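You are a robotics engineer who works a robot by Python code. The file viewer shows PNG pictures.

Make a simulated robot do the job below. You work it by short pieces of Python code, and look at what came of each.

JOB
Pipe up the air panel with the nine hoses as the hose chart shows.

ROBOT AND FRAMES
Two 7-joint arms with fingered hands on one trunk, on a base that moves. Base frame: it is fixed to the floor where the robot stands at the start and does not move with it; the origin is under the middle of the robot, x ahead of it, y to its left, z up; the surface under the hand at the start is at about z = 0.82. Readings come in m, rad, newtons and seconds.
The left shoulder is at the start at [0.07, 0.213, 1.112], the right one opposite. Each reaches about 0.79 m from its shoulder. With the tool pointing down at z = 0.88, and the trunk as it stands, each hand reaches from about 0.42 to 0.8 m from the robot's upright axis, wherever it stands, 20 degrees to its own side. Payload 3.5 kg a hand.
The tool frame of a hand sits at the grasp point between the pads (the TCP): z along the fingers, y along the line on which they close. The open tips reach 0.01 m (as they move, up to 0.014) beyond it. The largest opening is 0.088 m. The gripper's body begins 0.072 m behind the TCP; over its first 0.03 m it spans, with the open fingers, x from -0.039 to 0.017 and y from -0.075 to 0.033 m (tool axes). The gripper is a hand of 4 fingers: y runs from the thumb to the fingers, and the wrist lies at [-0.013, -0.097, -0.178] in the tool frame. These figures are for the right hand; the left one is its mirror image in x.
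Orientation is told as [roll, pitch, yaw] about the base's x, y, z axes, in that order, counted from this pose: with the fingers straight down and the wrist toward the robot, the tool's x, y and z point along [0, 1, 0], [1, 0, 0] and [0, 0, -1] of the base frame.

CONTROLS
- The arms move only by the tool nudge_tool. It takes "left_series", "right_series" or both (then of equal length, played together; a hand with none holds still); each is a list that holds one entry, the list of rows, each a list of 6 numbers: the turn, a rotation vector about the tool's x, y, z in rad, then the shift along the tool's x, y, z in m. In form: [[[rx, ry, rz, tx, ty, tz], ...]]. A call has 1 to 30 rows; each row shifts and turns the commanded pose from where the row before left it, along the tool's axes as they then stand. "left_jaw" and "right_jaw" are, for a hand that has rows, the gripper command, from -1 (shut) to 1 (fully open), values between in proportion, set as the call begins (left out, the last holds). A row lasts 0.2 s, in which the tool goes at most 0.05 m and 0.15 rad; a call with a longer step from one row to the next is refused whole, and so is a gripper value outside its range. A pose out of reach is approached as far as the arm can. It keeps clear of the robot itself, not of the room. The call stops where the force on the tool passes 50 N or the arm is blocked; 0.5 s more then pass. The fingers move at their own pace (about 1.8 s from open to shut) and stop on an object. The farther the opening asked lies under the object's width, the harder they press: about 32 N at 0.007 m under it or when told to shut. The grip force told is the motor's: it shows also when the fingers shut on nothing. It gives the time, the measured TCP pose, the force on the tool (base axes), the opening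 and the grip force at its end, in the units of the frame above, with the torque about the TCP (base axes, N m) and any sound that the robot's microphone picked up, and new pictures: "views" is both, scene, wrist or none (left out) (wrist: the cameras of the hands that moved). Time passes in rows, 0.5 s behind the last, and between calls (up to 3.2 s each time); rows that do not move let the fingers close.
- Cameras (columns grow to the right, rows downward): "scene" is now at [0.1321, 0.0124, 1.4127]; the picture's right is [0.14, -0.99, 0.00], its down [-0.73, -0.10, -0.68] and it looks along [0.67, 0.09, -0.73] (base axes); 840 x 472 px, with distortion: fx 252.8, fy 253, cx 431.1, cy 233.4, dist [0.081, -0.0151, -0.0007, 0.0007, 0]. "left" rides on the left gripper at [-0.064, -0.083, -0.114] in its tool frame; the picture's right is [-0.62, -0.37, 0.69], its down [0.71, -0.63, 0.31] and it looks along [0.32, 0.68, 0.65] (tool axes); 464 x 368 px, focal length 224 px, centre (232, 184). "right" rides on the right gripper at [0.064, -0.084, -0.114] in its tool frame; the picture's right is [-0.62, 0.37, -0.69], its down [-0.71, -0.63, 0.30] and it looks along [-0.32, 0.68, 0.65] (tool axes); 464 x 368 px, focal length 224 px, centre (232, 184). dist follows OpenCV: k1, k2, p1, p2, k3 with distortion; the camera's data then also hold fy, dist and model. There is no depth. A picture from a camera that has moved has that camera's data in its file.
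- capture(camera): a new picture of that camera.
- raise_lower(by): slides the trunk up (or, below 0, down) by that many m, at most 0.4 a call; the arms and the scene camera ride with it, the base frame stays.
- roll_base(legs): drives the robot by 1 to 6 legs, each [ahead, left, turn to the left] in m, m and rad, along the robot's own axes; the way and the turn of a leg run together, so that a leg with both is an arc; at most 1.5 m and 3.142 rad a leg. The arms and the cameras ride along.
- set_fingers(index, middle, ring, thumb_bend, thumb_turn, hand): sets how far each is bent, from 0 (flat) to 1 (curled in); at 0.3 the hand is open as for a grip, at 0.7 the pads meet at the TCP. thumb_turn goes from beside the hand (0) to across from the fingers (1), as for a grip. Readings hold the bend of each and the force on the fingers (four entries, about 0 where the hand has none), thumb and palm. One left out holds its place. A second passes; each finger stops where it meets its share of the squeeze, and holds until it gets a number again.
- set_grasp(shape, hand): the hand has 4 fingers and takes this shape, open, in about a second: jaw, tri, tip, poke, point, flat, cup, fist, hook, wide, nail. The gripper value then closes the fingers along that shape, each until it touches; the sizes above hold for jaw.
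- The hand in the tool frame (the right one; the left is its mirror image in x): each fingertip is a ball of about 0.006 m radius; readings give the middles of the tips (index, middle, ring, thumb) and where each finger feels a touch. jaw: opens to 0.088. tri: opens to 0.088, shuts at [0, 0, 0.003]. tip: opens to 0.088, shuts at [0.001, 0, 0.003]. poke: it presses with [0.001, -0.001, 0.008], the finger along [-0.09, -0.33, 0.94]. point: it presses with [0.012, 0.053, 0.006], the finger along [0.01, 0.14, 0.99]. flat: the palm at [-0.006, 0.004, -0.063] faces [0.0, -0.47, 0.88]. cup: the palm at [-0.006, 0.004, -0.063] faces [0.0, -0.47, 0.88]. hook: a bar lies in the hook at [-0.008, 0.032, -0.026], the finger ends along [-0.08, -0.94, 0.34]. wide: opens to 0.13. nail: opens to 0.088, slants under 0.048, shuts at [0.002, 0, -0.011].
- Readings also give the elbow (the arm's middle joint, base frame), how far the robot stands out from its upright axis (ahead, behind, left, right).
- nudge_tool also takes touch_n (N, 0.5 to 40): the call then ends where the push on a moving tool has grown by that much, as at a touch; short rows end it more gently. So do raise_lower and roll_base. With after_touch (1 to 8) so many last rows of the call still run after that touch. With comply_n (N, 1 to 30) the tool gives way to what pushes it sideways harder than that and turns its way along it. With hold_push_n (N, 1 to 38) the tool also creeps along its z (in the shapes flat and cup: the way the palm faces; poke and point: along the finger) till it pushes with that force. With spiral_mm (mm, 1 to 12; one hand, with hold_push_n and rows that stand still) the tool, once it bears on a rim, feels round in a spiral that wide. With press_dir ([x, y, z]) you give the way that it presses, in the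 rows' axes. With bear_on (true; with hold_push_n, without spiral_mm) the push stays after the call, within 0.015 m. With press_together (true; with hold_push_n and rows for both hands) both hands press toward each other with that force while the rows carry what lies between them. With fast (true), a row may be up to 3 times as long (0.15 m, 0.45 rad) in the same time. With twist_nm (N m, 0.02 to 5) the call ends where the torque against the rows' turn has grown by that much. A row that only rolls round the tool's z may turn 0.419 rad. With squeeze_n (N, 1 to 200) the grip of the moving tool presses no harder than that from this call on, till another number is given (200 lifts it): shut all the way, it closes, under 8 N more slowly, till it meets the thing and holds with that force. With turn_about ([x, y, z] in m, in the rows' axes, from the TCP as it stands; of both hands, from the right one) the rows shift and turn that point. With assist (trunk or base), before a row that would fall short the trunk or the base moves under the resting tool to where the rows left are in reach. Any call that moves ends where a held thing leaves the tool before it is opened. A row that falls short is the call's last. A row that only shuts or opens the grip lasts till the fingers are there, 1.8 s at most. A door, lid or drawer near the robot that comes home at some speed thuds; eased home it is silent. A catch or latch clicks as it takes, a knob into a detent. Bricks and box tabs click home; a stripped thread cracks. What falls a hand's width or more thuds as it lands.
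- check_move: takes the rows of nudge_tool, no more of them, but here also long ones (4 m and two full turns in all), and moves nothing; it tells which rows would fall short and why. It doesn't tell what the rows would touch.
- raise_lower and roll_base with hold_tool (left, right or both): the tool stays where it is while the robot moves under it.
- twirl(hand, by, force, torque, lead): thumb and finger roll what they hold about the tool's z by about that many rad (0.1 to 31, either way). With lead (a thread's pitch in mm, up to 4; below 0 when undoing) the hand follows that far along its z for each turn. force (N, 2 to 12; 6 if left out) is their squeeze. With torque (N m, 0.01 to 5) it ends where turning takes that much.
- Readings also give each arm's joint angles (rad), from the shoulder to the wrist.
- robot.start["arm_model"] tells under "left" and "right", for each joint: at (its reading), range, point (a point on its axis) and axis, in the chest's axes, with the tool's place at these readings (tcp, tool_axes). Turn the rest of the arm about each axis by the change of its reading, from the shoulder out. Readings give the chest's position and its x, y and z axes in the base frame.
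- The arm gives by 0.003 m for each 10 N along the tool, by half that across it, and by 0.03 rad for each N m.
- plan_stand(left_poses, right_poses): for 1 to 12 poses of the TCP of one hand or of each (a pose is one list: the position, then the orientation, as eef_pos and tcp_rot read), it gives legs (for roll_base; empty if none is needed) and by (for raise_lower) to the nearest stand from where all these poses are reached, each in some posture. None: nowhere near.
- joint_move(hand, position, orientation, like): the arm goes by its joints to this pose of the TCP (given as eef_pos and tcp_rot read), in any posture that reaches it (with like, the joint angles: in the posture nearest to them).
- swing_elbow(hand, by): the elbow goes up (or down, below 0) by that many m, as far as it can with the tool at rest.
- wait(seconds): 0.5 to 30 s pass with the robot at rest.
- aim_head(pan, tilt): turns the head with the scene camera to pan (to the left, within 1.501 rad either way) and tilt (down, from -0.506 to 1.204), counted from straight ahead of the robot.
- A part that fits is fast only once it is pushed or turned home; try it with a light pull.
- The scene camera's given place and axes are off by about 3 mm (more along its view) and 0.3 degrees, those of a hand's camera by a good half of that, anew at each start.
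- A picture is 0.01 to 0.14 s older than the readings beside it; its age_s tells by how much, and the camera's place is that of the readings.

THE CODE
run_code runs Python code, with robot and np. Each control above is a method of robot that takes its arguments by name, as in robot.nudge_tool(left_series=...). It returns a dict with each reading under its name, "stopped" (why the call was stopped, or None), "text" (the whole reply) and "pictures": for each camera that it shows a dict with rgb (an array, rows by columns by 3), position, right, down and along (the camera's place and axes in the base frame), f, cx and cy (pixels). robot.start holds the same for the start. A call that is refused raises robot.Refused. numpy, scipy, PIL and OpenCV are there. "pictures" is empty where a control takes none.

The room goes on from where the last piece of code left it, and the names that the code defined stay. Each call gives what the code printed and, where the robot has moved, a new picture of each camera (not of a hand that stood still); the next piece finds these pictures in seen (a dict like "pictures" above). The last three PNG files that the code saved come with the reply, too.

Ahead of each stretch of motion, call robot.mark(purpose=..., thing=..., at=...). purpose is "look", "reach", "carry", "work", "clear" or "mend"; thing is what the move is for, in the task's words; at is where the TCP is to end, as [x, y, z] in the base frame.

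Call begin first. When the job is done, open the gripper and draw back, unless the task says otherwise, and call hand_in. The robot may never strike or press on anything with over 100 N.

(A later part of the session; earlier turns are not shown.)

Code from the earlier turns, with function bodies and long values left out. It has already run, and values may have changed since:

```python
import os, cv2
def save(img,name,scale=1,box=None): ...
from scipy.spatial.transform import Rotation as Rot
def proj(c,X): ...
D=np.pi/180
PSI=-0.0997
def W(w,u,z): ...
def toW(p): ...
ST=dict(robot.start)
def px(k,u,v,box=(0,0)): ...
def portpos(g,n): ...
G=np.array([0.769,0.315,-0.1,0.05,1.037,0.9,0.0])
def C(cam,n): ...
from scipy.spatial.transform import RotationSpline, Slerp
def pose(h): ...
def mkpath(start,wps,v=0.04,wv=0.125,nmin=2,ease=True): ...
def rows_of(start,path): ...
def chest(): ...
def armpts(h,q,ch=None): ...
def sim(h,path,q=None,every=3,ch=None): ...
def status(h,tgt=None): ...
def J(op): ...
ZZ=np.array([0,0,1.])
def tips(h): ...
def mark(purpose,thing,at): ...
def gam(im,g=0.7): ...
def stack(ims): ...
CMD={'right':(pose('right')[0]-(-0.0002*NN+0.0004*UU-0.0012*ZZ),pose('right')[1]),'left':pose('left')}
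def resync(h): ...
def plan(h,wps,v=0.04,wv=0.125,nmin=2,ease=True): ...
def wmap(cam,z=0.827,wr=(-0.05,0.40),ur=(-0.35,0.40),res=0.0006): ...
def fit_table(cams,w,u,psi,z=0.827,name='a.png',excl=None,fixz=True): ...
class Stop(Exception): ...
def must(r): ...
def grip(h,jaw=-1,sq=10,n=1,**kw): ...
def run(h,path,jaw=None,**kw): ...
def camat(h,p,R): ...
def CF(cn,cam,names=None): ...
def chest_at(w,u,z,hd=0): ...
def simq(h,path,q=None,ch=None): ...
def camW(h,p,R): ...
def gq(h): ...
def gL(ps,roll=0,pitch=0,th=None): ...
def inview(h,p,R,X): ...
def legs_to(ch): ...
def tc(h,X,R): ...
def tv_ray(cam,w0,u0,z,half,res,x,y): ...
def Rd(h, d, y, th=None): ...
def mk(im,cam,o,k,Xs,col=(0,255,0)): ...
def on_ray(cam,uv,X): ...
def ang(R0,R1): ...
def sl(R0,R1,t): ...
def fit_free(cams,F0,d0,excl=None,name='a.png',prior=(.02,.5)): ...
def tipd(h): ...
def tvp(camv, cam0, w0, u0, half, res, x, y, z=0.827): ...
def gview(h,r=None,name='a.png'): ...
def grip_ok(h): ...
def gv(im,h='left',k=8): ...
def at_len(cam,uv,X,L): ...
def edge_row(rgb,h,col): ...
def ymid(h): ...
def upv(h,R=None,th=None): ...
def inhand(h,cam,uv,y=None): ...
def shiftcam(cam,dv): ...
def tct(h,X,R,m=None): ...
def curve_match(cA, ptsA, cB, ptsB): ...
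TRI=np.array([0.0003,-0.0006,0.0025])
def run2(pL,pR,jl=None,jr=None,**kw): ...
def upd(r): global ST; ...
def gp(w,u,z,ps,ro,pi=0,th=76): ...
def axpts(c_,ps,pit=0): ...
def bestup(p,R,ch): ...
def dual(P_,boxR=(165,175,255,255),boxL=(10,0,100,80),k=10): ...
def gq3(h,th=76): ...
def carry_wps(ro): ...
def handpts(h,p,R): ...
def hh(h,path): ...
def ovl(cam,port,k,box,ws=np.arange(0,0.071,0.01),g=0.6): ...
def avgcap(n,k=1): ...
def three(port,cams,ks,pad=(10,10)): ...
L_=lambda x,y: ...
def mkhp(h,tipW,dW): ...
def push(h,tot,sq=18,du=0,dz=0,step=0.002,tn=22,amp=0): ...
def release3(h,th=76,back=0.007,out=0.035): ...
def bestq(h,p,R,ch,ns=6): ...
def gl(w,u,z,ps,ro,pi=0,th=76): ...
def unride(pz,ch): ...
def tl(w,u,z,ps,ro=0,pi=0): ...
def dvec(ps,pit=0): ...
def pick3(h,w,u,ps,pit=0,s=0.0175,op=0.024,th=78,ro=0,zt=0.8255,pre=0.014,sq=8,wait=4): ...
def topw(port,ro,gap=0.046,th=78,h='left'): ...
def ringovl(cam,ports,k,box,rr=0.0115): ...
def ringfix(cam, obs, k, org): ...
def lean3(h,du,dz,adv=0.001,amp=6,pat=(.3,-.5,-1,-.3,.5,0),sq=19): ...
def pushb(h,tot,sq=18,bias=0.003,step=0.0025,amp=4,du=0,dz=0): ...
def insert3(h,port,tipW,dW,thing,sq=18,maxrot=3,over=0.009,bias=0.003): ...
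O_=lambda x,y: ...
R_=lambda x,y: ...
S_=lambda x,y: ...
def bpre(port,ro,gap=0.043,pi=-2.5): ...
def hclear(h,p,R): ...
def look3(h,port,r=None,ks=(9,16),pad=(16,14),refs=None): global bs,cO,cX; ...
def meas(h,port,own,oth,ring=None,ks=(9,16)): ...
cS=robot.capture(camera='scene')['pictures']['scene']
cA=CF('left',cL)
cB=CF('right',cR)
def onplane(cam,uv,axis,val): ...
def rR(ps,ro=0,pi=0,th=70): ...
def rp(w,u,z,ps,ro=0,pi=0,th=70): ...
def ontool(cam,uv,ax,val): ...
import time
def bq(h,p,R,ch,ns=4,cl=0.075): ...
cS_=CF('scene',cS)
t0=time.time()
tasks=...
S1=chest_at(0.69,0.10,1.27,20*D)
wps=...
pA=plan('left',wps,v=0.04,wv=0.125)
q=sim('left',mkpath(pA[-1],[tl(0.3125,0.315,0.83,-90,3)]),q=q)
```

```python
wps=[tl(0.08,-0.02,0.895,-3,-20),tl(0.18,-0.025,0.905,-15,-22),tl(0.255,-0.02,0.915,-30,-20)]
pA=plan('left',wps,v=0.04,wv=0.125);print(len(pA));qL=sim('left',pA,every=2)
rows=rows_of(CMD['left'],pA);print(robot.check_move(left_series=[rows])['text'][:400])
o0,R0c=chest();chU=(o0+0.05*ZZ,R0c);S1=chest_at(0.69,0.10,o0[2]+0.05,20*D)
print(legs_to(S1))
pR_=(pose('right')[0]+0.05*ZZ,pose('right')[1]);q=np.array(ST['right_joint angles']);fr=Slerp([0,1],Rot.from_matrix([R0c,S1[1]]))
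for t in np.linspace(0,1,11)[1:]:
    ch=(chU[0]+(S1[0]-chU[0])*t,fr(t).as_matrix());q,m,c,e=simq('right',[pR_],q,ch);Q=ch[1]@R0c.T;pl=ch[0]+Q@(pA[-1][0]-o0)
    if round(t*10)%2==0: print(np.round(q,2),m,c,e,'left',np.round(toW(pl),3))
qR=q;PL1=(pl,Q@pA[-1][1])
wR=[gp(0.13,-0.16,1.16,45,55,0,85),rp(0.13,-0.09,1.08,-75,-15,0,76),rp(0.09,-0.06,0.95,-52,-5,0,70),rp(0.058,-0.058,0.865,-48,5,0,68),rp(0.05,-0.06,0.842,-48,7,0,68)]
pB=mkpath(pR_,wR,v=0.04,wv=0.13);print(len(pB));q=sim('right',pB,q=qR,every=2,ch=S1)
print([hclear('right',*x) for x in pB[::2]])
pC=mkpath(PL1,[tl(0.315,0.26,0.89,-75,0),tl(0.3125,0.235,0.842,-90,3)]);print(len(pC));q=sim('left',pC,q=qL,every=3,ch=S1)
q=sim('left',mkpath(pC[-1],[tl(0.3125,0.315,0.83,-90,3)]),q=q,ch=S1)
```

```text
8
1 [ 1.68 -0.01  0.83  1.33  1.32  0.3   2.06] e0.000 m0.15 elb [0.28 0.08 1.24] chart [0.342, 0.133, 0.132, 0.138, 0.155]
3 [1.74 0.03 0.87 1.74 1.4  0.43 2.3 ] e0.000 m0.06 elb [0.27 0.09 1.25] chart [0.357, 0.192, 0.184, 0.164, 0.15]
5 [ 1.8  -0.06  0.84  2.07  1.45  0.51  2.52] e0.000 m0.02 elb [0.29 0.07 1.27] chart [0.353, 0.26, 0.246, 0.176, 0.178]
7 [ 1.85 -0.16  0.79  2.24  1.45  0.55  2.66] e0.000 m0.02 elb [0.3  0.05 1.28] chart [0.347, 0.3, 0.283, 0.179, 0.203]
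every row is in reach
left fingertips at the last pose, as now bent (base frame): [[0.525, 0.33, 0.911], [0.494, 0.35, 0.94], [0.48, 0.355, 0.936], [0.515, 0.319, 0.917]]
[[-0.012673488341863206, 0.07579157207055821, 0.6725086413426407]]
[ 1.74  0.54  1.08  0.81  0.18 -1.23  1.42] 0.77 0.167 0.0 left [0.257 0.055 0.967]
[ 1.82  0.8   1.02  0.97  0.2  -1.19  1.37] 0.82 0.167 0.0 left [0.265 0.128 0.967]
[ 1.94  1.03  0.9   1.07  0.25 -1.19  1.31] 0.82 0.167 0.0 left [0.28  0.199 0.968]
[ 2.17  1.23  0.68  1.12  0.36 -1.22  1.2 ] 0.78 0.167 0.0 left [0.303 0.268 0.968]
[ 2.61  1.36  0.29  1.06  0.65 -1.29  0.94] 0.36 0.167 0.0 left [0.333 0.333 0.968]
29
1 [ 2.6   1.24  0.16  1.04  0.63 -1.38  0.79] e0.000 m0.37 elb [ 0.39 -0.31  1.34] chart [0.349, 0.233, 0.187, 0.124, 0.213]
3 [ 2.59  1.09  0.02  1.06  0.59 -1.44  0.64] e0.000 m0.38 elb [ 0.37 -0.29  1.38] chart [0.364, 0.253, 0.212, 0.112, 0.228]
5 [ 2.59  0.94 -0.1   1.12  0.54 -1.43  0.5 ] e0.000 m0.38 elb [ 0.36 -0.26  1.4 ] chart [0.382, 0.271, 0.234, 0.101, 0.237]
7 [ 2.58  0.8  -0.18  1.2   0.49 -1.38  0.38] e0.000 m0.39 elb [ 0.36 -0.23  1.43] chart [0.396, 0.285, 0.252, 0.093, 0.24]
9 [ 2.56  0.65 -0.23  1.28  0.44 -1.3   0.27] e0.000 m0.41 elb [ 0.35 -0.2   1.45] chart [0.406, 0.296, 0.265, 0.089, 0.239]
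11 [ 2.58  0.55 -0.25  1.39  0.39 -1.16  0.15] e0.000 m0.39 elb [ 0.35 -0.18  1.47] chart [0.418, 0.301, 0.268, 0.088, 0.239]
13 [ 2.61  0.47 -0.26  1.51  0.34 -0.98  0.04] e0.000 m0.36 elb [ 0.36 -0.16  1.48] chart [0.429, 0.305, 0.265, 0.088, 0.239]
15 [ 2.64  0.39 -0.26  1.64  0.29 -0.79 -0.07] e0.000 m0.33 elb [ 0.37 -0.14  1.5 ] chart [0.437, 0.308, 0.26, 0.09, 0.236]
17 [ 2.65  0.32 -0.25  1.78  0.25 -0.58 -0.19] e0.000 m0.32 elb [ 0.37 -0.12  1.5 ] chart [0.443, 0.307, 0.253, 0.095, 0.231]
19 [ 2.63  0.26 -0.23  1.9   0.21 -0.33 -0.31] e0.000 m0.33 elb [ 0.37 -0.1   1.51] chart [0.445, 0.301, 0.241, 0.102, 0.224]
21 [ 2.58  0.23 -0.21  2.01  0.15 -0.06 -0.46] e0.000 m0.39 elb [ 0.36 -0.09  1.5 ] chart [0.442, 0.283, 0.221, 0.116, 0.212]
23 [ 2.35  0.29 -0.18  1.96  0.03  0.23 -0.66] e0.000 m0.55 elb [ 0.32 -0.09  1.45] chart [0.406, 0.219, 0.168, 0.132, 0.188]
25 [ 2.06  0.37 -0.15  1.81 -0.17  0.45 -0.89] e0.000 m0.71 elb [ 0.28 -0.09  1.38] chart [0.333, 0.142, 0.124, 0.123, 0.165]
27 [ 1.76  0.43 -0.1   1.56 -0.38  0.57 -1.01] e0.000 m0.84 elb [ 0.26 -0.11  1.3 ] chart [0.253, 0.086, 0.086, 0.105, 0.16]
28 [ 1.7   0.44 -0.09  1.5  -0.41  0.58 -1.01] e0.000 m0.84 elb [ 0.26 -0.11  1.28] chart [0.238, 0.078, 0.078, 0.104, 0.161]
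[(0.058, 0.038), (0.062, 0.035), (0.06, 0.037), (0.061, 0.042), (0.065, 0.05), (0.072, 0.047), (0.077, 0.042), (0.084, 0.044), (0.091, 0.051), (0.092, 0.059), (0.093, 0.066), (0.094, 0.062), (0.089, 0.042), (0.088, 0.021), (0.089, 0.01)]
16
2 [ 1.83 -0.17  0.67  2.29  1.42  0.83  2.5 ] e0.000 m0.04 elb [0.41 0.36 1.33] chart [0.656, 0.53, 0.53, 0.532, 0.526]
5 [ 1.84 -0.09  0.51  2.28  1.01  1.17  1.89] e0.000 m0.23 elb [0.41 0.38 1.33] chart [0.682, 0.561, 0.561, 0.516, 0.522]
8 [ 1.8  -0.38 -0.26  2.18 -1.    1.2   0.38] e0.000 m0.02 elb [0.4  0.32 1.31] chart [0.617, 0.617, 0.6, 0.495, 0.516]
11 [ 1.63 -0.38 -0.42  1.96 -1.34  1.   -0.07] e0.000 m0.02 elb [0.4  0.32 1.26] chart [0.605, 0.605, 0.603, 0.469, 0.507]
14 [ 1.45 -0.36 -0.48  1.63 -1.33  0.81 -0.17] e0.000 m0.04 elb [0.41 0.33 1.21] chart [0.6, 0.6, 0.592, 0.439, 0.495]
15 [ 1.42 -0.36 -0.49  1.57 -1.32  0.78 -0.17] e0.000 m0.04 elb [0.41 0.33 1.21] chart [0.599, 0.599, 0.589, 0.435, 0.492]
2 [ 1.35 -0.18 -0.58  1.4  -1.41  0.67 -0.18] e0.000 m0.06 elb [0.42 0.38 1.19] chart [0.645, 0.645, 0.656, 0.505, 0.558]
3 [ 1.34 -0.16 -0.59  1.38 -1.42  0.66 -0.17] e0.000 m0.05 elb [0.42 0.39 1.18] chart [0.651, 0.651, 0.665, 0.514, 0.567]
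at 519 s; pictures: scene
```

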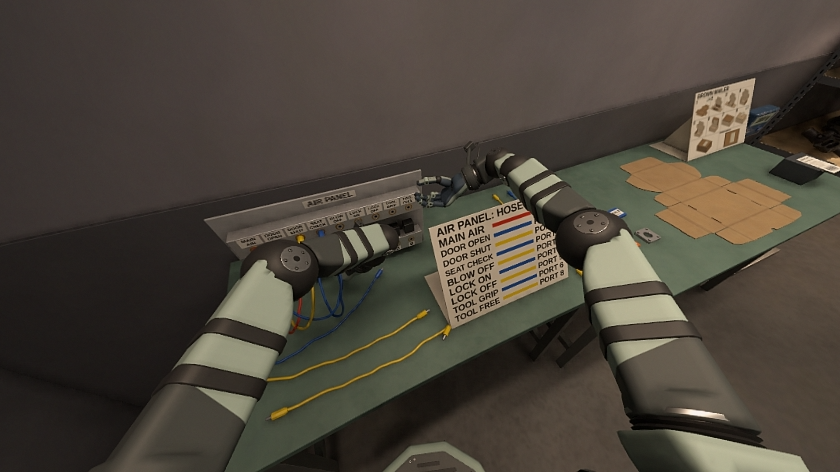

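```python
mark('clear','blue hose for port 5',pA[-1][0])
must(run('left',pA,jaw=J(0.03)))
mark('mend','blue hose for port 5',rp(0.05,-0.06,0.842,-48,7,0,68)[0])
r=upd(robot.raise_lower(by=round(1.272-ST['chest position'][2],3),hold_tool='right'));print(r['stopped'],ST['chest position'])
S1=chest_at(0.69,0.10,ST['chest position'][2],20*D)
r=upd(robot.roll_base(legs=legs_to(S1),hold_tool='right'));print(r['stopped'])
for h in ('left','right'): resync(h);status(h)
print(toW(chest()[0]),ST['robot x, y, heading'],(ST['robot x, y, heading'][2]-PSI)/D)
```

```text
left W[ 0.256  -0.0177  0.9162] F[-0.3, -0.4, 0.3] w0.0287 grip0.1 stop=None err [-0.3  0.  -0.3] 0.004 
   q [ 1.93 -0.25  0.72  2.26  1.33  0.51  2.68] elb [0.32 0.03 1.3 ] chart [0.354, 0.305, 0.285, 0.179, 0.205] chestz 1.2215
None [0.1023, 0.4088, 1.272]
None
left W[0.3319 0.3239 0.9659] F[0.6, -0.5, 0.3] w0.0287 grip0.1 stop=None 
   q [ 1.93 -0.25  0.71  2.26  1.32  0.52  2.68] elb [0.42 0.32 1.35] chart [0.636, 0.507, 0.507, 0.521, 0.518] chestz 1.2726
right W[ 0.0679 -0.2237  1.1327] F[0.2, -0.4, 0.4] w0.0271 grip0.1 stop=None 
   q [ 2.32  1.4   0.48  1.05  0.49 -1.26  0.98] elb [ 0.4  -0.34  1.3 ] chart [0.326, 0.168, 0.117, 0.095, 0.155] chestz 1.2726
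[0.6923 0.0949 1.2726] [0.0938, 0.4874, 0.228] 19.177015157149672
at 529 s; pictures: scene, right, left
```

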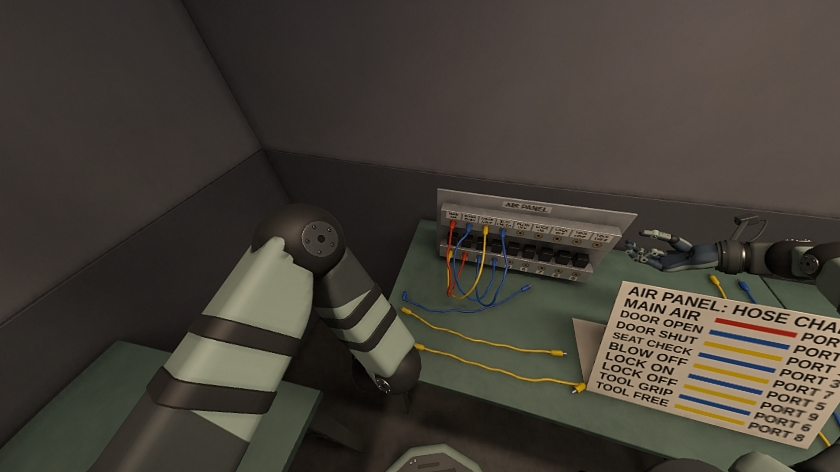

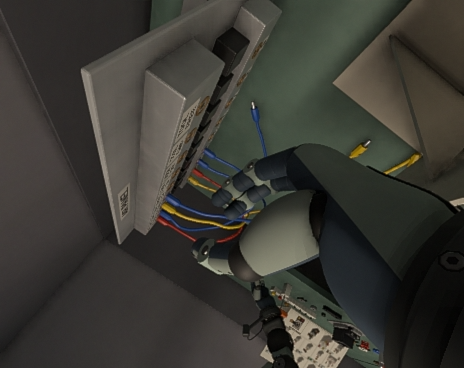

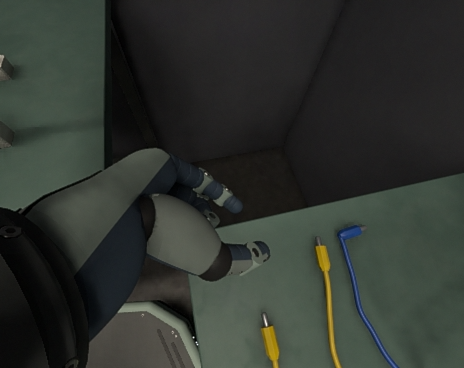

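```python
cS_=CF('scene',seen['scene']);cA=C(seen['left'],'left');cB=C(seen['right'],'right')
save(wmap(cA,0.8265,(0.12,0.40),(0.12,0.38),0.0004),'a.png');save(wmap(cS_,0.826,(-0.02,0.42),(-0.32,0.40),0.0006),'b.png')
def gt(w,u,z,ps,ro=0,pi=0,th=72): R=gL(ps,ro,pi,th);return (tc('left',W(w,u,z),R),R)
pC=plan('left',[gt(0.318,0.27,0.90,-70,0,0,66),gt(0.3125,0.235,0.845,-90,2)]);print(len(pC));q=sim('left',pC,every=3)
q=sim('left',mkpath(pC[-1],[gt(0.3125,0.315,0.83,-90,2)]),q=q)
wR=[gp(0.11,-0.11,1.145,40,55,0,85),rp(0.12,-0.06,1.03,-72,-12,0,76),rp(0.085,-0.055,0.93,-52,-3,0,70),rp(0.058,-0.056,0.868,-48,5,0,68)]
pB=plan('right',wR,v=0.04,wv=0.13);print(len(pB));q=sim('right',pB,every=2);print([hclear('right',*x) for x in pB[::2]])
print(robot.check_move(right_series=[rows_of(CMD['right'],pB)])['text'][:300]);print(robot.check_move(left_series=[rows_of(CMD['left'],pC)])['text'][:300])
```

```text
refs ['T5', 'T6', 'T7', 'T8', 'T9', 'P6', 'P7', 'P8', 'P9'] camfix scene [ 0.   0.   0.1  0.4 -0.3 -0.1] [ 0.03  0.02 -0.02  0.08  0.01  0.03  0.1   0.05 -0.09  0.06 -0.02 -0.09  0.02  0.01  0.06  0.08 -0.07 -0.26]
16
2 [ 1.92 -0.24  0.62  2.29  1.27  0.73  2.4 ] e0.000 m0.17 elb [0.41 0.33 1.35] chart [0.64, 0.522, 0.522, 0.525, 0.51]
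5 [ 1.92 -0.16  0.54  2.28  1.07  0.95  1.87] e0.000 m0.23 elb [0.41 0.35 1.35] chart [0.659, 0.54, 0.54, 0.514, 0.497]
8 [ 1.96 -0.1   0.36  2.24  0.4   1.04  0.97] e0.000 m0.27 elb [0.42 0.37 1.36] chart [0.685, 0.575, 0.572, 0.495, 0.482]
11 [ 1.95 -0.24  0.11  2.13 -0.21  0.93  0.33] e0.000 m0.16 elb [0.41 0.34 1.35] chart [0.653, 0.591, 0.565, 0.473, 0.466]
14 [ 1.79 -0.36 -0.01  1.93 -0.44  0.83 -0.02] e0.000 m0.04 elb [0.4  0.31 1.31] chart [0.606, 0.571, 0.539, 0.439, 0.441]
15 [ 1.77 -0.38 -0.03  1.9  -0.45  0.82 -0.05] e0.000 m0.02 elb [0.4 0.3 1.3] chart [0.599, 0.566, 0.534, 0.434, 0.437]
2 [ 1.68 -0.26 -0.25  1.81 -0.75  0.75 -0.25] e0.000 m0.14 elb [0.4  0.35 1.28] chart [0.628, 0.627, 0.598, 0.504, 0.501]
3 [ 1.66 -0.24 -0.27  1.79 -0.77  0.73 -0.27] e0.000 m0.16 elb [0.4  0.35 1.27] chart [0.633, 0.632, 0.607, 0.513, 0.51]
28
1 [ 2.39  1.28  0.35  1.07  0.55 -1.28  0.84] e0.000 m0.58 elb [ 0.39 -0.32  1.32] chart [0.332, 0.192, 0.145, 0.095, 0.178]
3 [ 2.44  1.12  0.22  1.13  0.58 -1.28  0.69] e0.000 m0.52 elb [ 0.37 -0.3   1.36] chart [0.347, 0.222, 0.179, 0.092, 0.202]
5 [ 2.46  0.95  0.13  1.18  0.58 -1.26  0.58] e0.000 m0.50 elb [ 0.36 -0.27  1.39] chart [0.365, 0.249, 0.21, 0.097, 0.22]
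7 [ 2.46  0.78  0.06  1.23  0.56 -1.24  0.48] e0.000 m0.50 elb [ 0.35 -0.23  1.42] chart [0.382, 0.271, 0.236, 0.106, 0.232]
9 [ 2.46  0.61 -0.    1.27  0.55 -1.2   0.38] e0.000 m0.51 elb [ 0.34 -0.19  1.44] chart [0.395, 0.288, 0.256, 0.115, 0.246]
11 [ 2.49  0.53 -0.03  1.37  0.5  -1.08  0.26] e0.000 m0.48 elb [ 0.34 -0.17  1.46] chart [0.408, 0.297, 0.262, 0.122, 0.255]
13 [ 2.52  0.46 -0.04  1.48  0.45 -0.92  0.15] e0.000 m0.45 elb [ 0.35 -0.15  1.47] chart [0.419, 0.302, 0.262, 0.126, 0.257]
15 [ 2.53  0.39 -0.04  1.6   0.4  -0.73  0.03] e0.000 m0.44 elb [ 0.35 -0.13  1.48] chart [0.426, 0.301, 0.256, 0.129, 0.254]
17 [ 2.53  0.33 -0.05  1.72  0.35 -0.52 -0.09] e0.000 m0.44 elb [ 0.35 -0.12  1.48] chart [0.431, 0.295, 0.245, 0.134, 0.245]
19 [ 2.5   0.28 -0.05  1.83  0.3  -0.28 -0.22] e0.000 m0.47 elb [ 0.35 -0.1   1.48] chart [0.431, 0.283, 0.229, 0.139, 0.233]
21 [ 2.45  0.25 -0.06  1.93  0.25 -0.02 -0.36] e0.000 m0.52 elb [ 0.34 -0.09  1.47] chart [0.426, 0.265, 0.209, 0.142, 0.22]
23 [ 2.29  0.29 -0.08  1.93  0.1   0.26 -0.61] e0.000 m0.59 elb [ 0.31 -0.09  1.43] chart [0.393, 0.212, 0.166, 0.139, 0.194]
25 [ 2.01  0.37 -0.09  1.75 -0.15  0.47 -0.89] e0.000 m0.76 elb [ 0.28 -0.1   1.36] chart [0.317, 0.134, 0.123, 0.124, 0.167]
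27 [ 1.82  0.41 -0.08  1.59 -0.31  0.55 -1.  ] e0.000 m0.81 elb [ 0.27 -0.11  1.31] chart [0.266, 0.094, 0.094, 0.108, 0.161]
[(0.02, 0.041), (0.035, 0.032), (0.04, 0.027), (0.047, 0.027), (0.061, 0.032), (0.076, 0.032), (0.09, 0.028), (0.103, 0.03), (0.108, 0.038), (0.107, 0.049), (0.109, 0.056), (0.101, 0.061), (0.093, 0.041), (0.091, 0.02)]
every row is in reach
right fingertips at the last pose, as now bent (base frame): [[0.724, 0.284, 0.867], [0.732, 0.272, 0.873], [0.704, 0.261, 0.921], [0.697, 0.257, 0.867]]
every row is in reach
left fingertips at the last pose, as now bent (base frame): [[0.511, 0.581, 0.845], [0.488, 0.604, 0.884], [0.486, 0.62, 0.885], [0.469, 0.586, 0.846]]
at 529 s; pictures: scene, a.png, b.png
```

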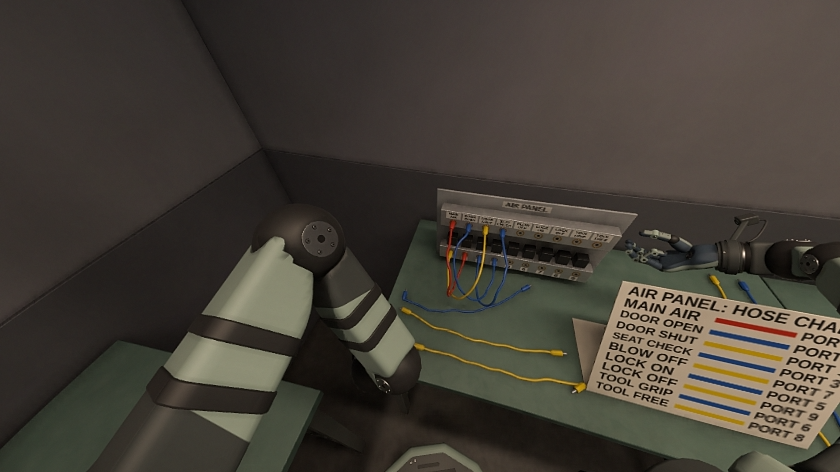

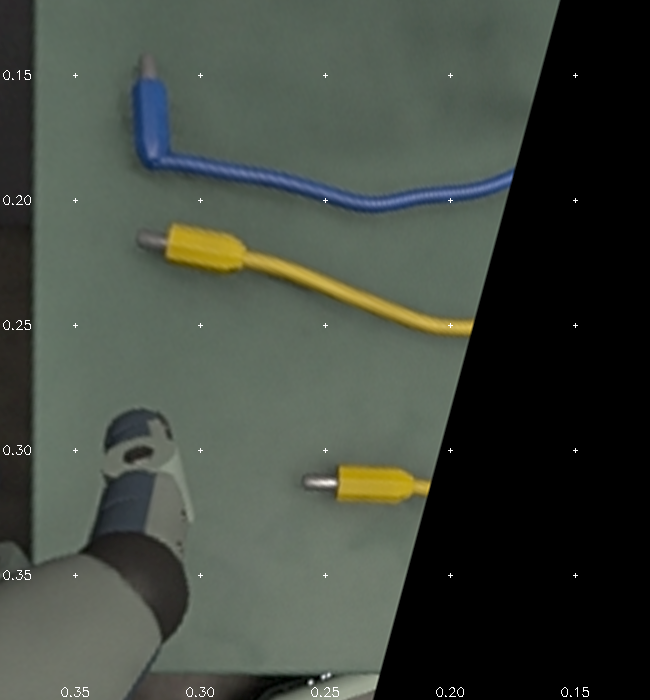

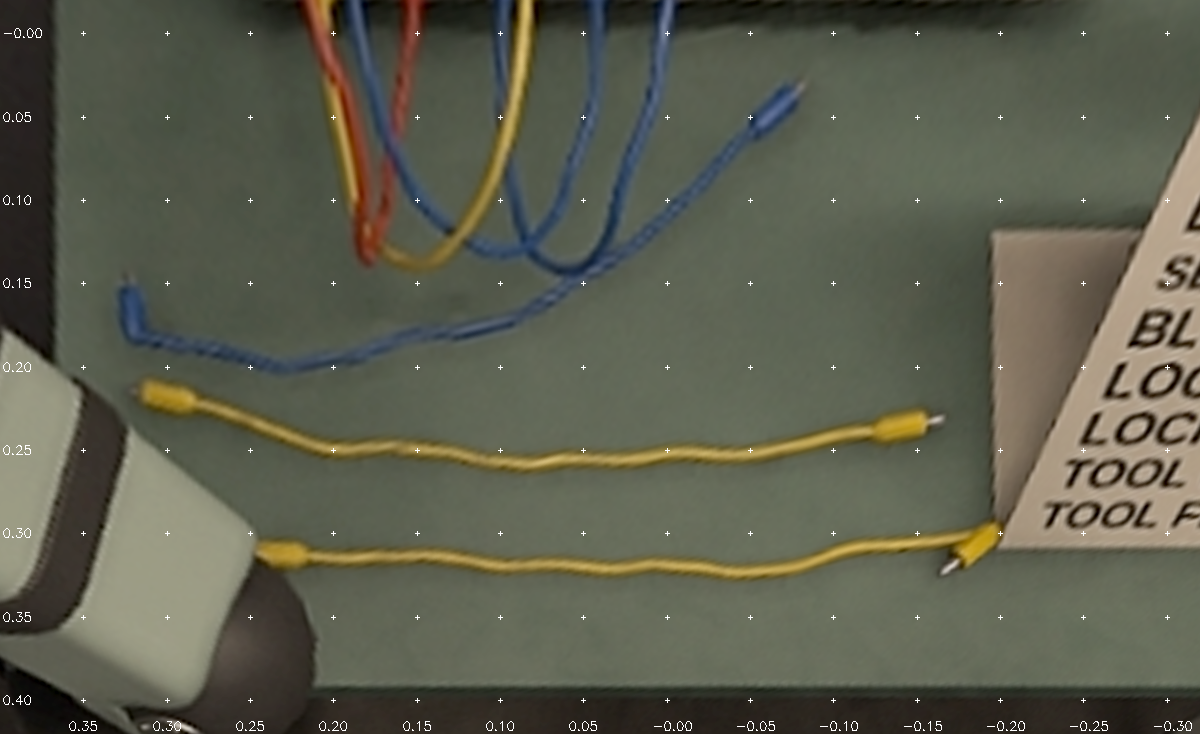

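```python
wR=[gp(0.10,-0.11,1.155,35,60,0,83),rp(0.12,-0.06,1.03,-72,-12,0,76),rp(0.085,-0.055,0.93,-52,-3,0,70),rp(0.057,-0.056,0.862,-48,5,0,68)]
pB=plan('right',wR,v=0.04,wv=0.13);pC=plan('left',[gt(0.32,0.27,0.90,-70,0,0,66),gt(0.3135,0.234,0.843,-91,2)],nmin=len(pB)-4);print(len(pB),len(pC))
mark('mend','blue hose for port 5',pB[-1][0])
r=run2(pC,pB,views='wrist');must(r)
cA=C(r['pictures']['left'],'left');cB=CF('right',r['pictures']['right'])
save(gam(cB['rgb'],0.7),'a.png',2.5);save(gam(cA['rgb'],0.7),'b.png',2.5)
print(toW(tips('right')),toW(tips('left')))
```

```text
28 24
left W[0.3141 0.2365 0.8468] F[0.7, -0.5, 0.1] w0.0287 grip0.1 stop=None err [1.3 1.3 1.1] 0.004 
   q [ 1.75 -0.16  0.15  1.92 -0.37  0.78 -0.28] elb [0.41 0.37 1.29] chart [0.652, 0.577, 0.534, 0.431, 0.437] chestz 1.2704
right W[ 0.0568 -0.0554  0.8639] F[-0.6, -0.3, -0.1] w0.0270 grip0.0 stop=None err [-0.3 -0.1 -0.6] 0.001 
   q [ 1.81  0.39 -0.1   1.59 -0.34  0.56 -0.98] elb [ 0.27 -0.1   1.31] chart [0.264, 0.093, 0.093, 0.107, 0.16] chestz 1.2704
  refs ['P7', 'P8'] camfix right [-1.2 -1.5 -0.9  0.  -1.6 -0.9] [-0.45 -0.82  0.32  0.64]
[[ 0.0458 -0.038   0.8599]
 [ 0.0373 -0.0485  0.8654]
 [ 0.0628 -0.0638  0.9147]
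 [ 0.0699 -0.0688  0.861 ]] [[0.2933 0.2346 0.8441]
 [0.3182 0.2559 0.8822]
 [0.32   0.2709 0.8832]
 [0.3349 0.2356 0.8442]]
at 535 s; pictures: scene, right, left, a.png, b.png
```

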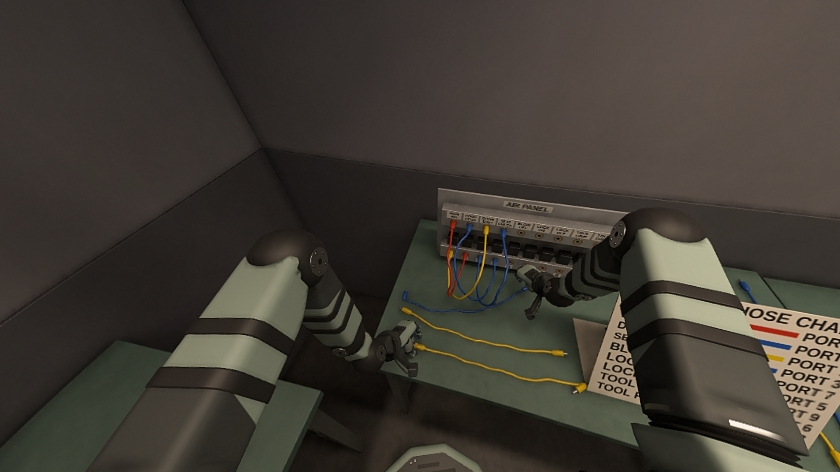

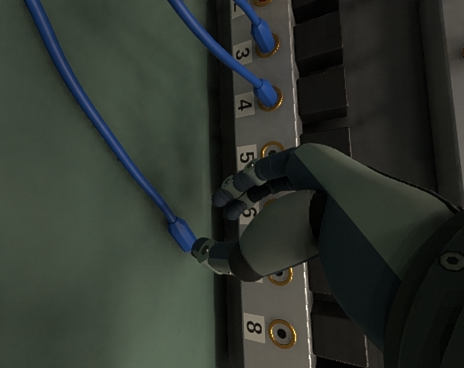

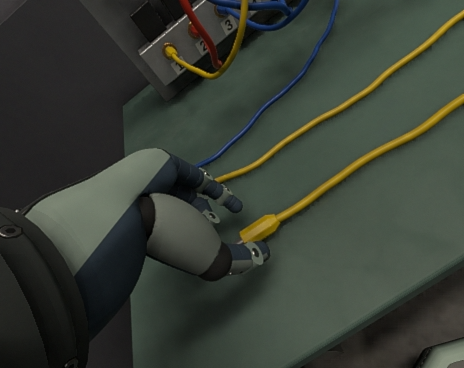

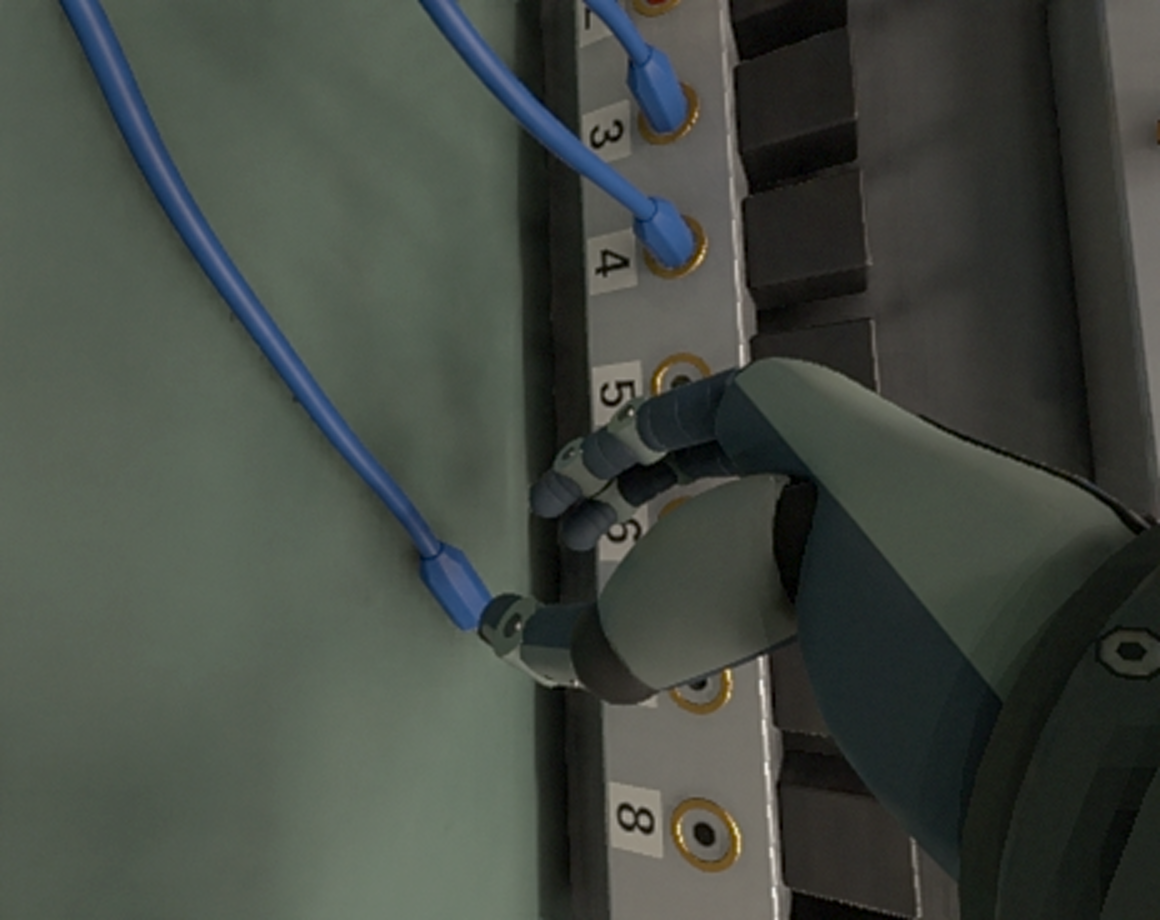

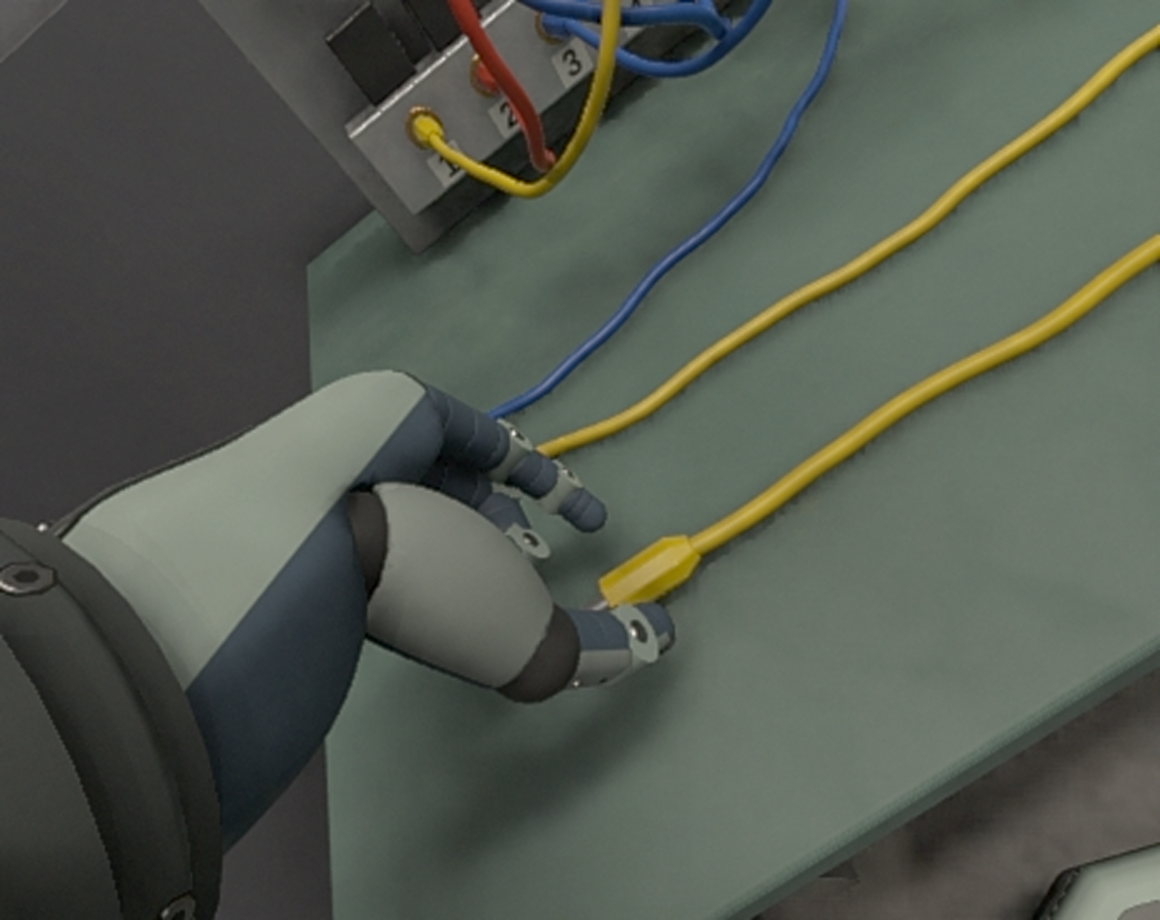

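```python
for uv in [(606,590),(700,543),(652,567)]: print(onplane(cA,px(2.5,*uv),2,0.8275))
t=gt(0.3135,0.232,0.8285,-91,2);mark('reach','yellow hose for port 8',t[0])
must(run('left',plan('left',[t],v=0.008,ease=False),touch_n=3))
r=grip('left',sq=8,n=3);gq('left')
if ST['left_width']<0.008: raise Stop('miss')
t=gt(0.312,0.315,0.832,-91,2);mark('work','yellow hose for port 8',t[0])
must(run('left',plan('left',[gt(0.3135,0.245,0.832,-91,2),t],v=0.018)))
cS_=CF('scene',robot.capture(camera='scene')['pictures']['scene']);save(wmap(cS_,0.826,(-0.02,0.42),(-0.32,0.40),0.0006),'b.png')
```

```text
[0.308  0.2449 0.8275]
[0.3137 0.213  0.8275]
[0.3109 0.2289 0.8275]
left W[0.3103 0.2321 0.8311] F[0.6, 1.1, 1.1] w0.0287 grip0.0 stop=None err [-2.5 -1.1 -0.1] 0.004 
   q [ 1.7  -0.17  0.15  1.86 -0.36  0.77 -0.28] elb [0.41 0.37 1.28] chart [0.644, 0.571, 0.529, 0.429, 0.432] chestz 1.2704
left W[0.3105 0.2317 0.8311] F[0.6, 0.9, -0.1] w0.0107 grip8.3 stop=None 
   q [ 1.7  -0.17  0.15  1.86 -0.36  0.78 -0.28] elb [0.41 0.37 1.28] chart [0.644, 0.57, 0.528, 0.428, 0.431] chestz 1.2704
   tips [-0.0011, 0.0086, 0.003] [0.0003, -0.0142, 0.0024] ff [6.8, 0.0, 0.1, 0.1, 6.8, 0.1] touch [[-0.0017, 0.0041, 0.0023], None, None, [-0.0007, -0.0104, 0.0032]] t 538.0
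   gq (out,fwd mm) index (-0.9, -0.1) thumb (-0.1, 1.3) span 14.6 width 0.0107
left W[0.3113 0.3153 0.8359] F[0.5, 0.4, 0.0] w0.0107 grip8.5 stop=None err [ 0.1 -0.8  1.2] 0.004 
   q [ 1.7  -0.03 -0.05  1.83 -0.64  0.65 -0.47] elb [0.42 0.41 1.28] chart [0.689, 0.655, 0.607, 0.511, 0.509] chestz 1.2704
  refs ['T5', 'T6', 'T7', 'T8', 'P7', 'P8'] camfix scene [-0.  -0.   0.   0.1 -0.2 -0.1] [ 0.05  0.01 -0.07  0.01  0.   -0.02 -0.03  0.02 -0.02 -0.02  0.06 -0.01]
at 540 s; pictures: scene, left, b.png
```

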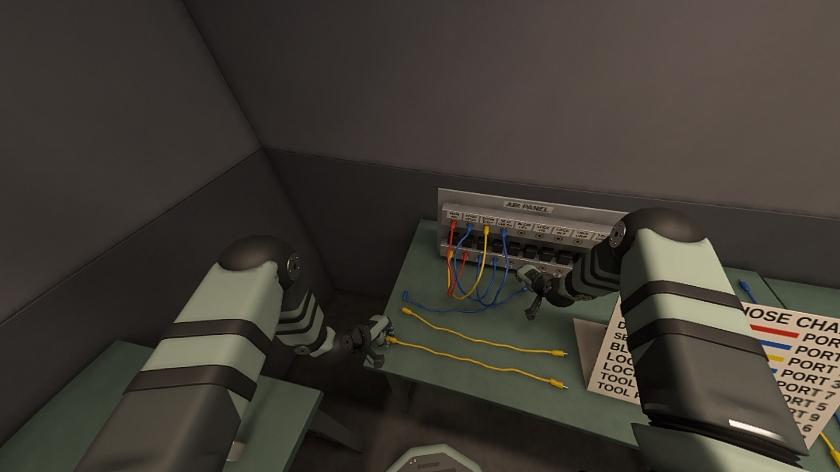

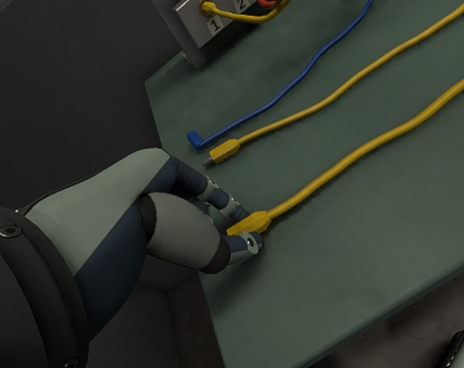

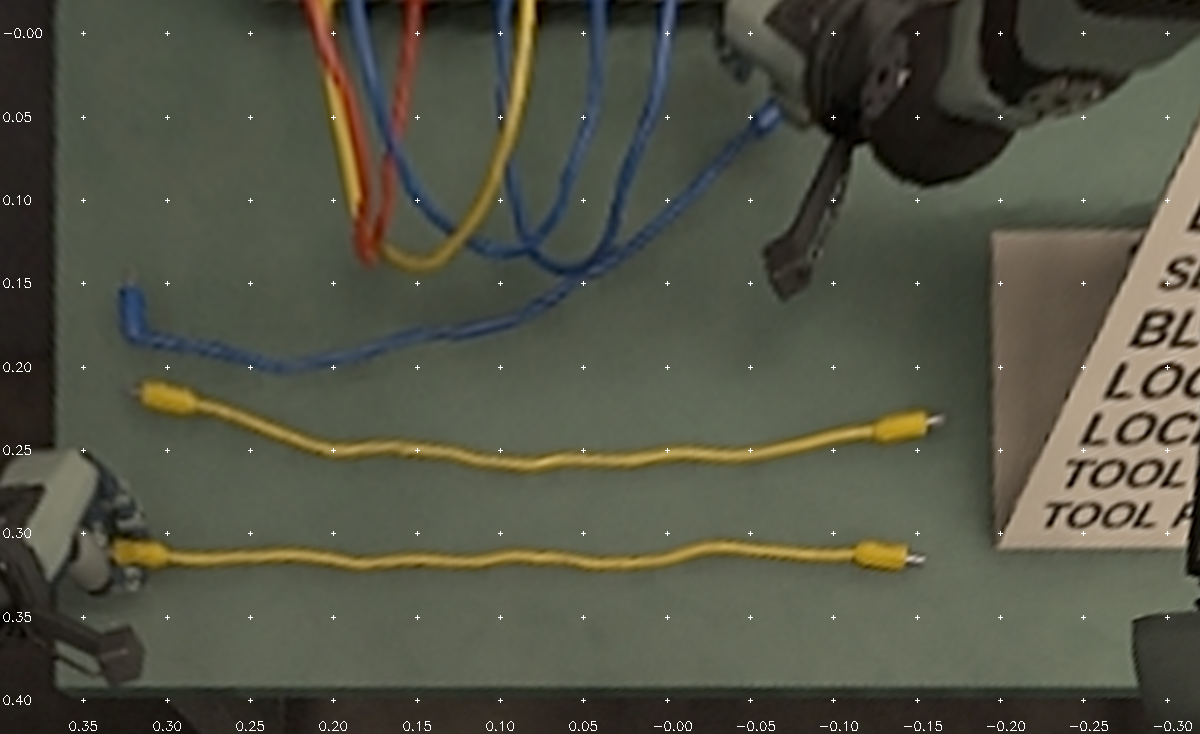

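```python
rel=[gt(0.312,0.315,0.829,-91,2)]*2
for a in [(0.10,0.15,1.12,0,-90,0,72),(0.12,0.15,1.12,-10,-90,0,72),(0.11,0.17,1.11,0,-80,0,72),(0.12,0.17,1.11,-10,-75,0,72),(0.13,0.17,1.11,-10,-75,0,80),(0.12,0.18,1.11,0,-70,0,80)]:
    p,R=gl(*a);c_=camat('left',p,R);pp=mkpath(rel[-1],[gt(0.305,0.315,0.88,-88,0),gl(0.24,0.29,1.05,-45,-40,0,72),(p,R)])
    print(a,'cam',np.round(camW('left',p,R),3),np.round(proj(c_,np.array([portpos(G,n) for n in ('P5','P7','P9','T5','T9')]))).tolist(),len(pp),simq('left',pp))
cB0=C(cB['raw'],'right')
for c_ in (cB,cB0):
    print([np.round(onplane(c_,px(2.5,*uv),2,0.8265),4).tolist() for uv in [(433,552),(445,570),(476,615)]])
ctr,psb=fit_table([cB0],0.0464,-0.0645,-48*D,z=0.827)
```

```text
(0.1, 0.15, 1.12, 0, -90, 0, 72) cam [0.075 0.28  1.203] [[273.0, 131.0], [289.0, 162.0], [301.0, 185.0], [322.0, 176.0], [340.0, 228.0]] 20 (array([ 1.8235,  0.0798,  0.8453,  1.0925, -0.1152, -0.7051,  1.7685]), 0.31, 0.531, 0.0)
(0.12, 0.15, 1.12, -10, -90, 0, 72) cam [0.073 0.274 1.203] [[290.0, 106.0], [310.0, 137.0], [326.0, 160.0], [347.0, 147.0], [373.0, 200.0]] 20 (array([ 1.791 ,  0.071 ,  0.8558,  1.009 , -0.1332, -0.9005,  1.6656]), 0.31, 0.54, 0.0)
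(0.11, 0.17, 1.11, 0, -80, 0, 72) cam [0.085 0.284 1.215] [[299.0, 158.0], [315.0, 190.0], [328.0, 214.0], [351.0, 202.0], [374.0, 261.0]] 19 (array([ 1.9423,  0.0602,  0.7378,  1.1803, -0.0507, -0.6754,  1.7528]), 0.31, 0.537, 0.0)
(0.12, 0.17, 1.11, -10, -75, 0, 72) cam [0.078 0.269 1.224] [[319.0, 147.0], [343.0, 178.0], [363.0, 203.0], [381.0, 183.0], [422.0, 247.0]] 18 (array([ 1.9475,  0.0018,  0.6976,  1.0745, -0.046 , -0.8499,  1.6316]), 0.31, 0.539, 0.0)
(0.13, 0.17, 1.11, -10, -75, 0, 80) cam [0.071 0.261 1.223] [[334.0, 125.0], [363.0, 155.0], [387.0, 179.0], [403.0, 157.0], [457.0, 221.0]] 17 (array([ 1.903 , -0.0314,  0.6972,  0.9481, -0.0524, -1.0323,  1.5519]), 0.31, 0.542, 0.0)
(0.12, 0.18, 1.11, 0, -70, 0, 80) cam [0.077 0.27  1.231] [[335.0, 163.0], [359.0, 196.0], [379.0, 223.0], [397.0, 203.0], [441.0, 274.0]] 18 (array([ 2.0014, -0.0305,  0.659 ,  1.0848,  0.0136, -0.8643,  1.6677]), 0.31, 0.539, 0.0)
[[0.0595, -0.0516, 0.8265], [0.0542, -0.0575, 0.8265], [0.0389, -0.0738, 0.8265]]
[[0.057, -0.0531, 0.8265], [0.0516, -0.059, 0.8265], [0.0363, -0.0755, 0.8265]]
plug centre W [ 0.0461 -0.0643  0.826 ] psi -43.5 roll 2 pitch -4.2 cost 33.4
at 540 s; pictures: a.png
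```

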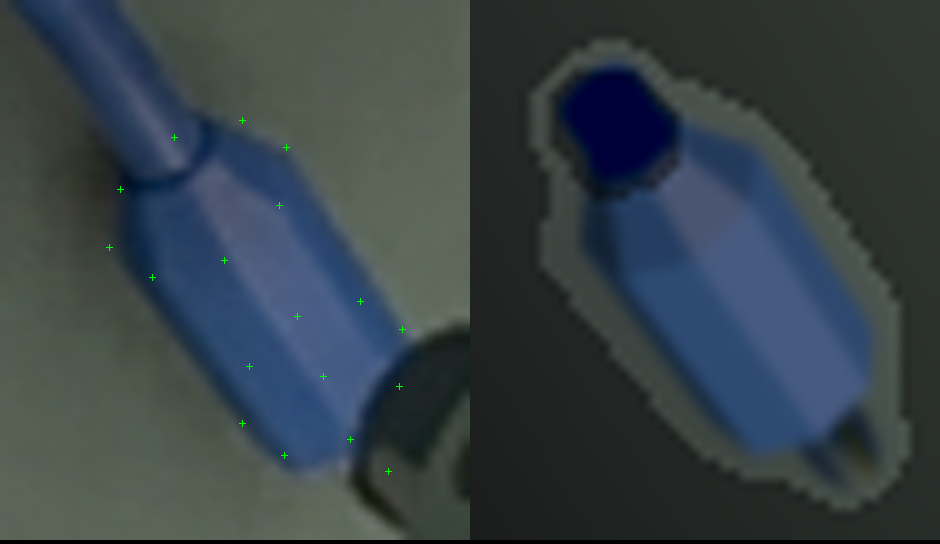

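```python
PKL=gl(0.10,0.155,1.12,0,-90,0,72);mark('clear','yellow hose for port 8',PKL[0])
must(run('left',plan('left',[rel[0]],nmin=2,ease=False)+rel[:1],jaw=J(0.028)))
must(run('left',plan('left',[gt(0.307,0.315,0.875,-89,0),gl(0.25,0.29,1.05,-45,-40,0,72),PKL])))
def gqr(th=68):
    h='right';t=np.array(ST[h+'_fingertips']);c=ST[h+'_touch'];th=th*D
    up=np.array([-np.cos(th),0,-np.sin(th)]);fw=np.array([-np.sin(th),0,np.cos(th)])
    print('   contact-tip (out,fwd) I,M,T',[None if c[i] is None else (round(float(-(np.array(c[i])-t[i])@up*1000),1),round(float((np.array(c[i])-t[i])@fw*1000),1)) for i in (0,1,3)],'ff',ST[h+'_finger forces'],'w',ST[h+'_width'],'grip',ST[h+'_grip_force'])
    print('   tips (fwd,y,up)',[np.round(np.array([(t[i]-TRI)@fw,t[i][1],(t[i]-TRI)@up])*1000,1).tolist() for i in (0,1,3)],'contacts',[None if c[i] is None else np.round(np.array([(c[i]-TRI)@fw,c[i][1],(c[i]-TRI)@up])*1000,1).tolist() for i in (0,1,3)])
def pickR(w,u,ps,th=68,ro=7,op=0.024,zt=0.8262,pre=0.014,sq=8,pit=0):
    h='right';R=rR(ps,ro,pit,th);X=W(w,u,zt+0.0008);pg=tct(h,X,R)
    off=0.6*(CMD[h][0]-pose(h)[0]);off[2]=0;pg=pg+off
    if CMD[h][0][2]>pg[2]+pre+0.002: must(run(h,plan(h,[(pg+pre*ZZ,R)],v=0.012,nmin=3,ease=False),jaw=J(op)))
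    print('   above',np.round(toW(tips(h))[[0,1,3]],4).tolist(),ST[h+'_width'])
    if ST[h+'_width']>op+0.005: raise Stop('still wide')
    e=pg-pose(h)[0];e[2]=0;pg=pg+0.6*e
    path=plan(h,[(pg,R)],v=0.005,ease=False);path.append((path[-1][0]+0.0006*ZZ,R))
    r=run(h,path,touch_n=3,after_touch=1,views='wrist');zz=toW(tips(h))[[0,1,3]];print('   down',np.round(zz,4).tolist(),ST['right_finger forces'])
    global cOpen;cOpen=r['pictures'][h]
    if zz[:,2].min()>zt+0.004: raise Stop('not down')
    r=grip(h,sq=sq,n=4,views='wrist');gqr(th);global cShut;cShut=r['pictures'][h]
    save(stack([cv2.resize(gam(c_['rgb'][180:260,175:255],0.55),None,fx=8,fy=8,interpolation=cv2.INTER_CUBIC) for c_ in (cOpen,cShut)]),'a.png');return r
mark('mend','blue hose for port 5',rp(0.048,-0.063,0.828,-47,7,0,68)[0])
r=pickR(0.0482,-0.0628,-47.3)
```

```text
left W[0.3112 0.3169 0.831 ] F[0.7, 0.3, 1.2] w0.0319 grip0.2 stop=None err [-0.1  0.7 -0.7] 0.004 
   q [ 1.69 -0.03 -0.06  1.82 -0.64  0.65 -0.47] elb [0.42 0.41 1.28] chart [0.688, 0.656, 0.607, 0.512, 0.51] chestz 1.2704
left W[0.1023 0.1561 1.12  ] F[0.1, 0.1, -1.0] w0.0285 grip0.1 stop=None err [ 1.2 -1.2  0.6] 0.004 
   q [ 1.83  0.09  0.84  1.12 -0.12 -0.7   1.76] elb [0.43 0.42 1.33] chart [0.716, 0.577, 0.534, 0.357, 0.5] chestz 1.2704
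right W[ 0.0497 -0.0628  0.8448] F[-0.3, -0.4, 0.0] w0.0231 grip0.1 stop=None err [ 1.4 -0.6  1.3] 0.005 
   q [ 1.71  0.41 -0.11  1.49 -0.42  0.57 -1.01] elb [ 0.26 -0.11  1.28] chart [0.24, 0.074, 0.074, 0.099, 0.156] chestz 1.2704
   above [[0.0398, -0.0464, 0.8414], [0.0303, -0.0573, 0.8468], [0.062, -0.075, 0.8414]] 0.0231
right W[ 0.047  -0.0599  0.8326] F[-0.3, 0.1, 0.7] w0.0234 grip0.1 stop=stopped in row 4 (right hand): the force on the tool changed by as much as was asked; the commanded pose now lies on the row's line, as far along as the tool got err [-0.5  1.9  2.5] 0.005 
   q [ 1.67  0.41 -0.09  1.44 -0.41  0.56 -0.99] elb [ 0.26 -0.11  1.27] chart [0.23, 0.074, 0.074, 0.102, 0.16] chestz 1.2703
   down [[0.0371, -0.0435, 0.8292], [0.0276, -0.0544, 0.8346], [0.0597, -0.0735, 0.8286]] [0.1, 0.0, 0.0, 0.1, 0.8, 0.0]
right W[ 0.0469 -0.06    0.8331] F[0.5, 0.3, -0.5] w0.0100 grip8.2 stop=None 
   q [ 1.67  0.41 -0.09  1.44 -0.41  0.56 -0.99] elb [ 0.26 -0.1   1.27] chart [0.23, 0.074, 0.074, 0.102, 0.159] chestz 1.2704
   tips [0.0067, 0.0093, 0.0037] [-0.0001, -0.0111, 0.0015] ff [3.8, 2.5, 0.1, 0.0, 6.5, 0.0] touch [[0.0069, 0.0063, 0.0031], [-0.0075, 0.0053, 0.0053], None, [-0.0001, -0.0067, 0.003]] t 550.5
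   contact-tip (out,fwd) I,M,T [(-0.5, -0.4), (2.3, 0.2), (1.4, 0.6)] ff [3.8, 2.5, 0.1, 0.0, 6.5, 0.0] w 0.01 grip 8.2
   tips (fwd,y,up) [[-5.5, 9.3, -3.5], [8.1, 9.3, 2.6], [-0.0, -11.1, 1.1]] contacts [[-5.9, 6.3, -3.0], [8.3, 5.3, 0.3], [0.6, -6.7, -0.3]]
at 550 s; pictures: scene, right, left, a.png
```

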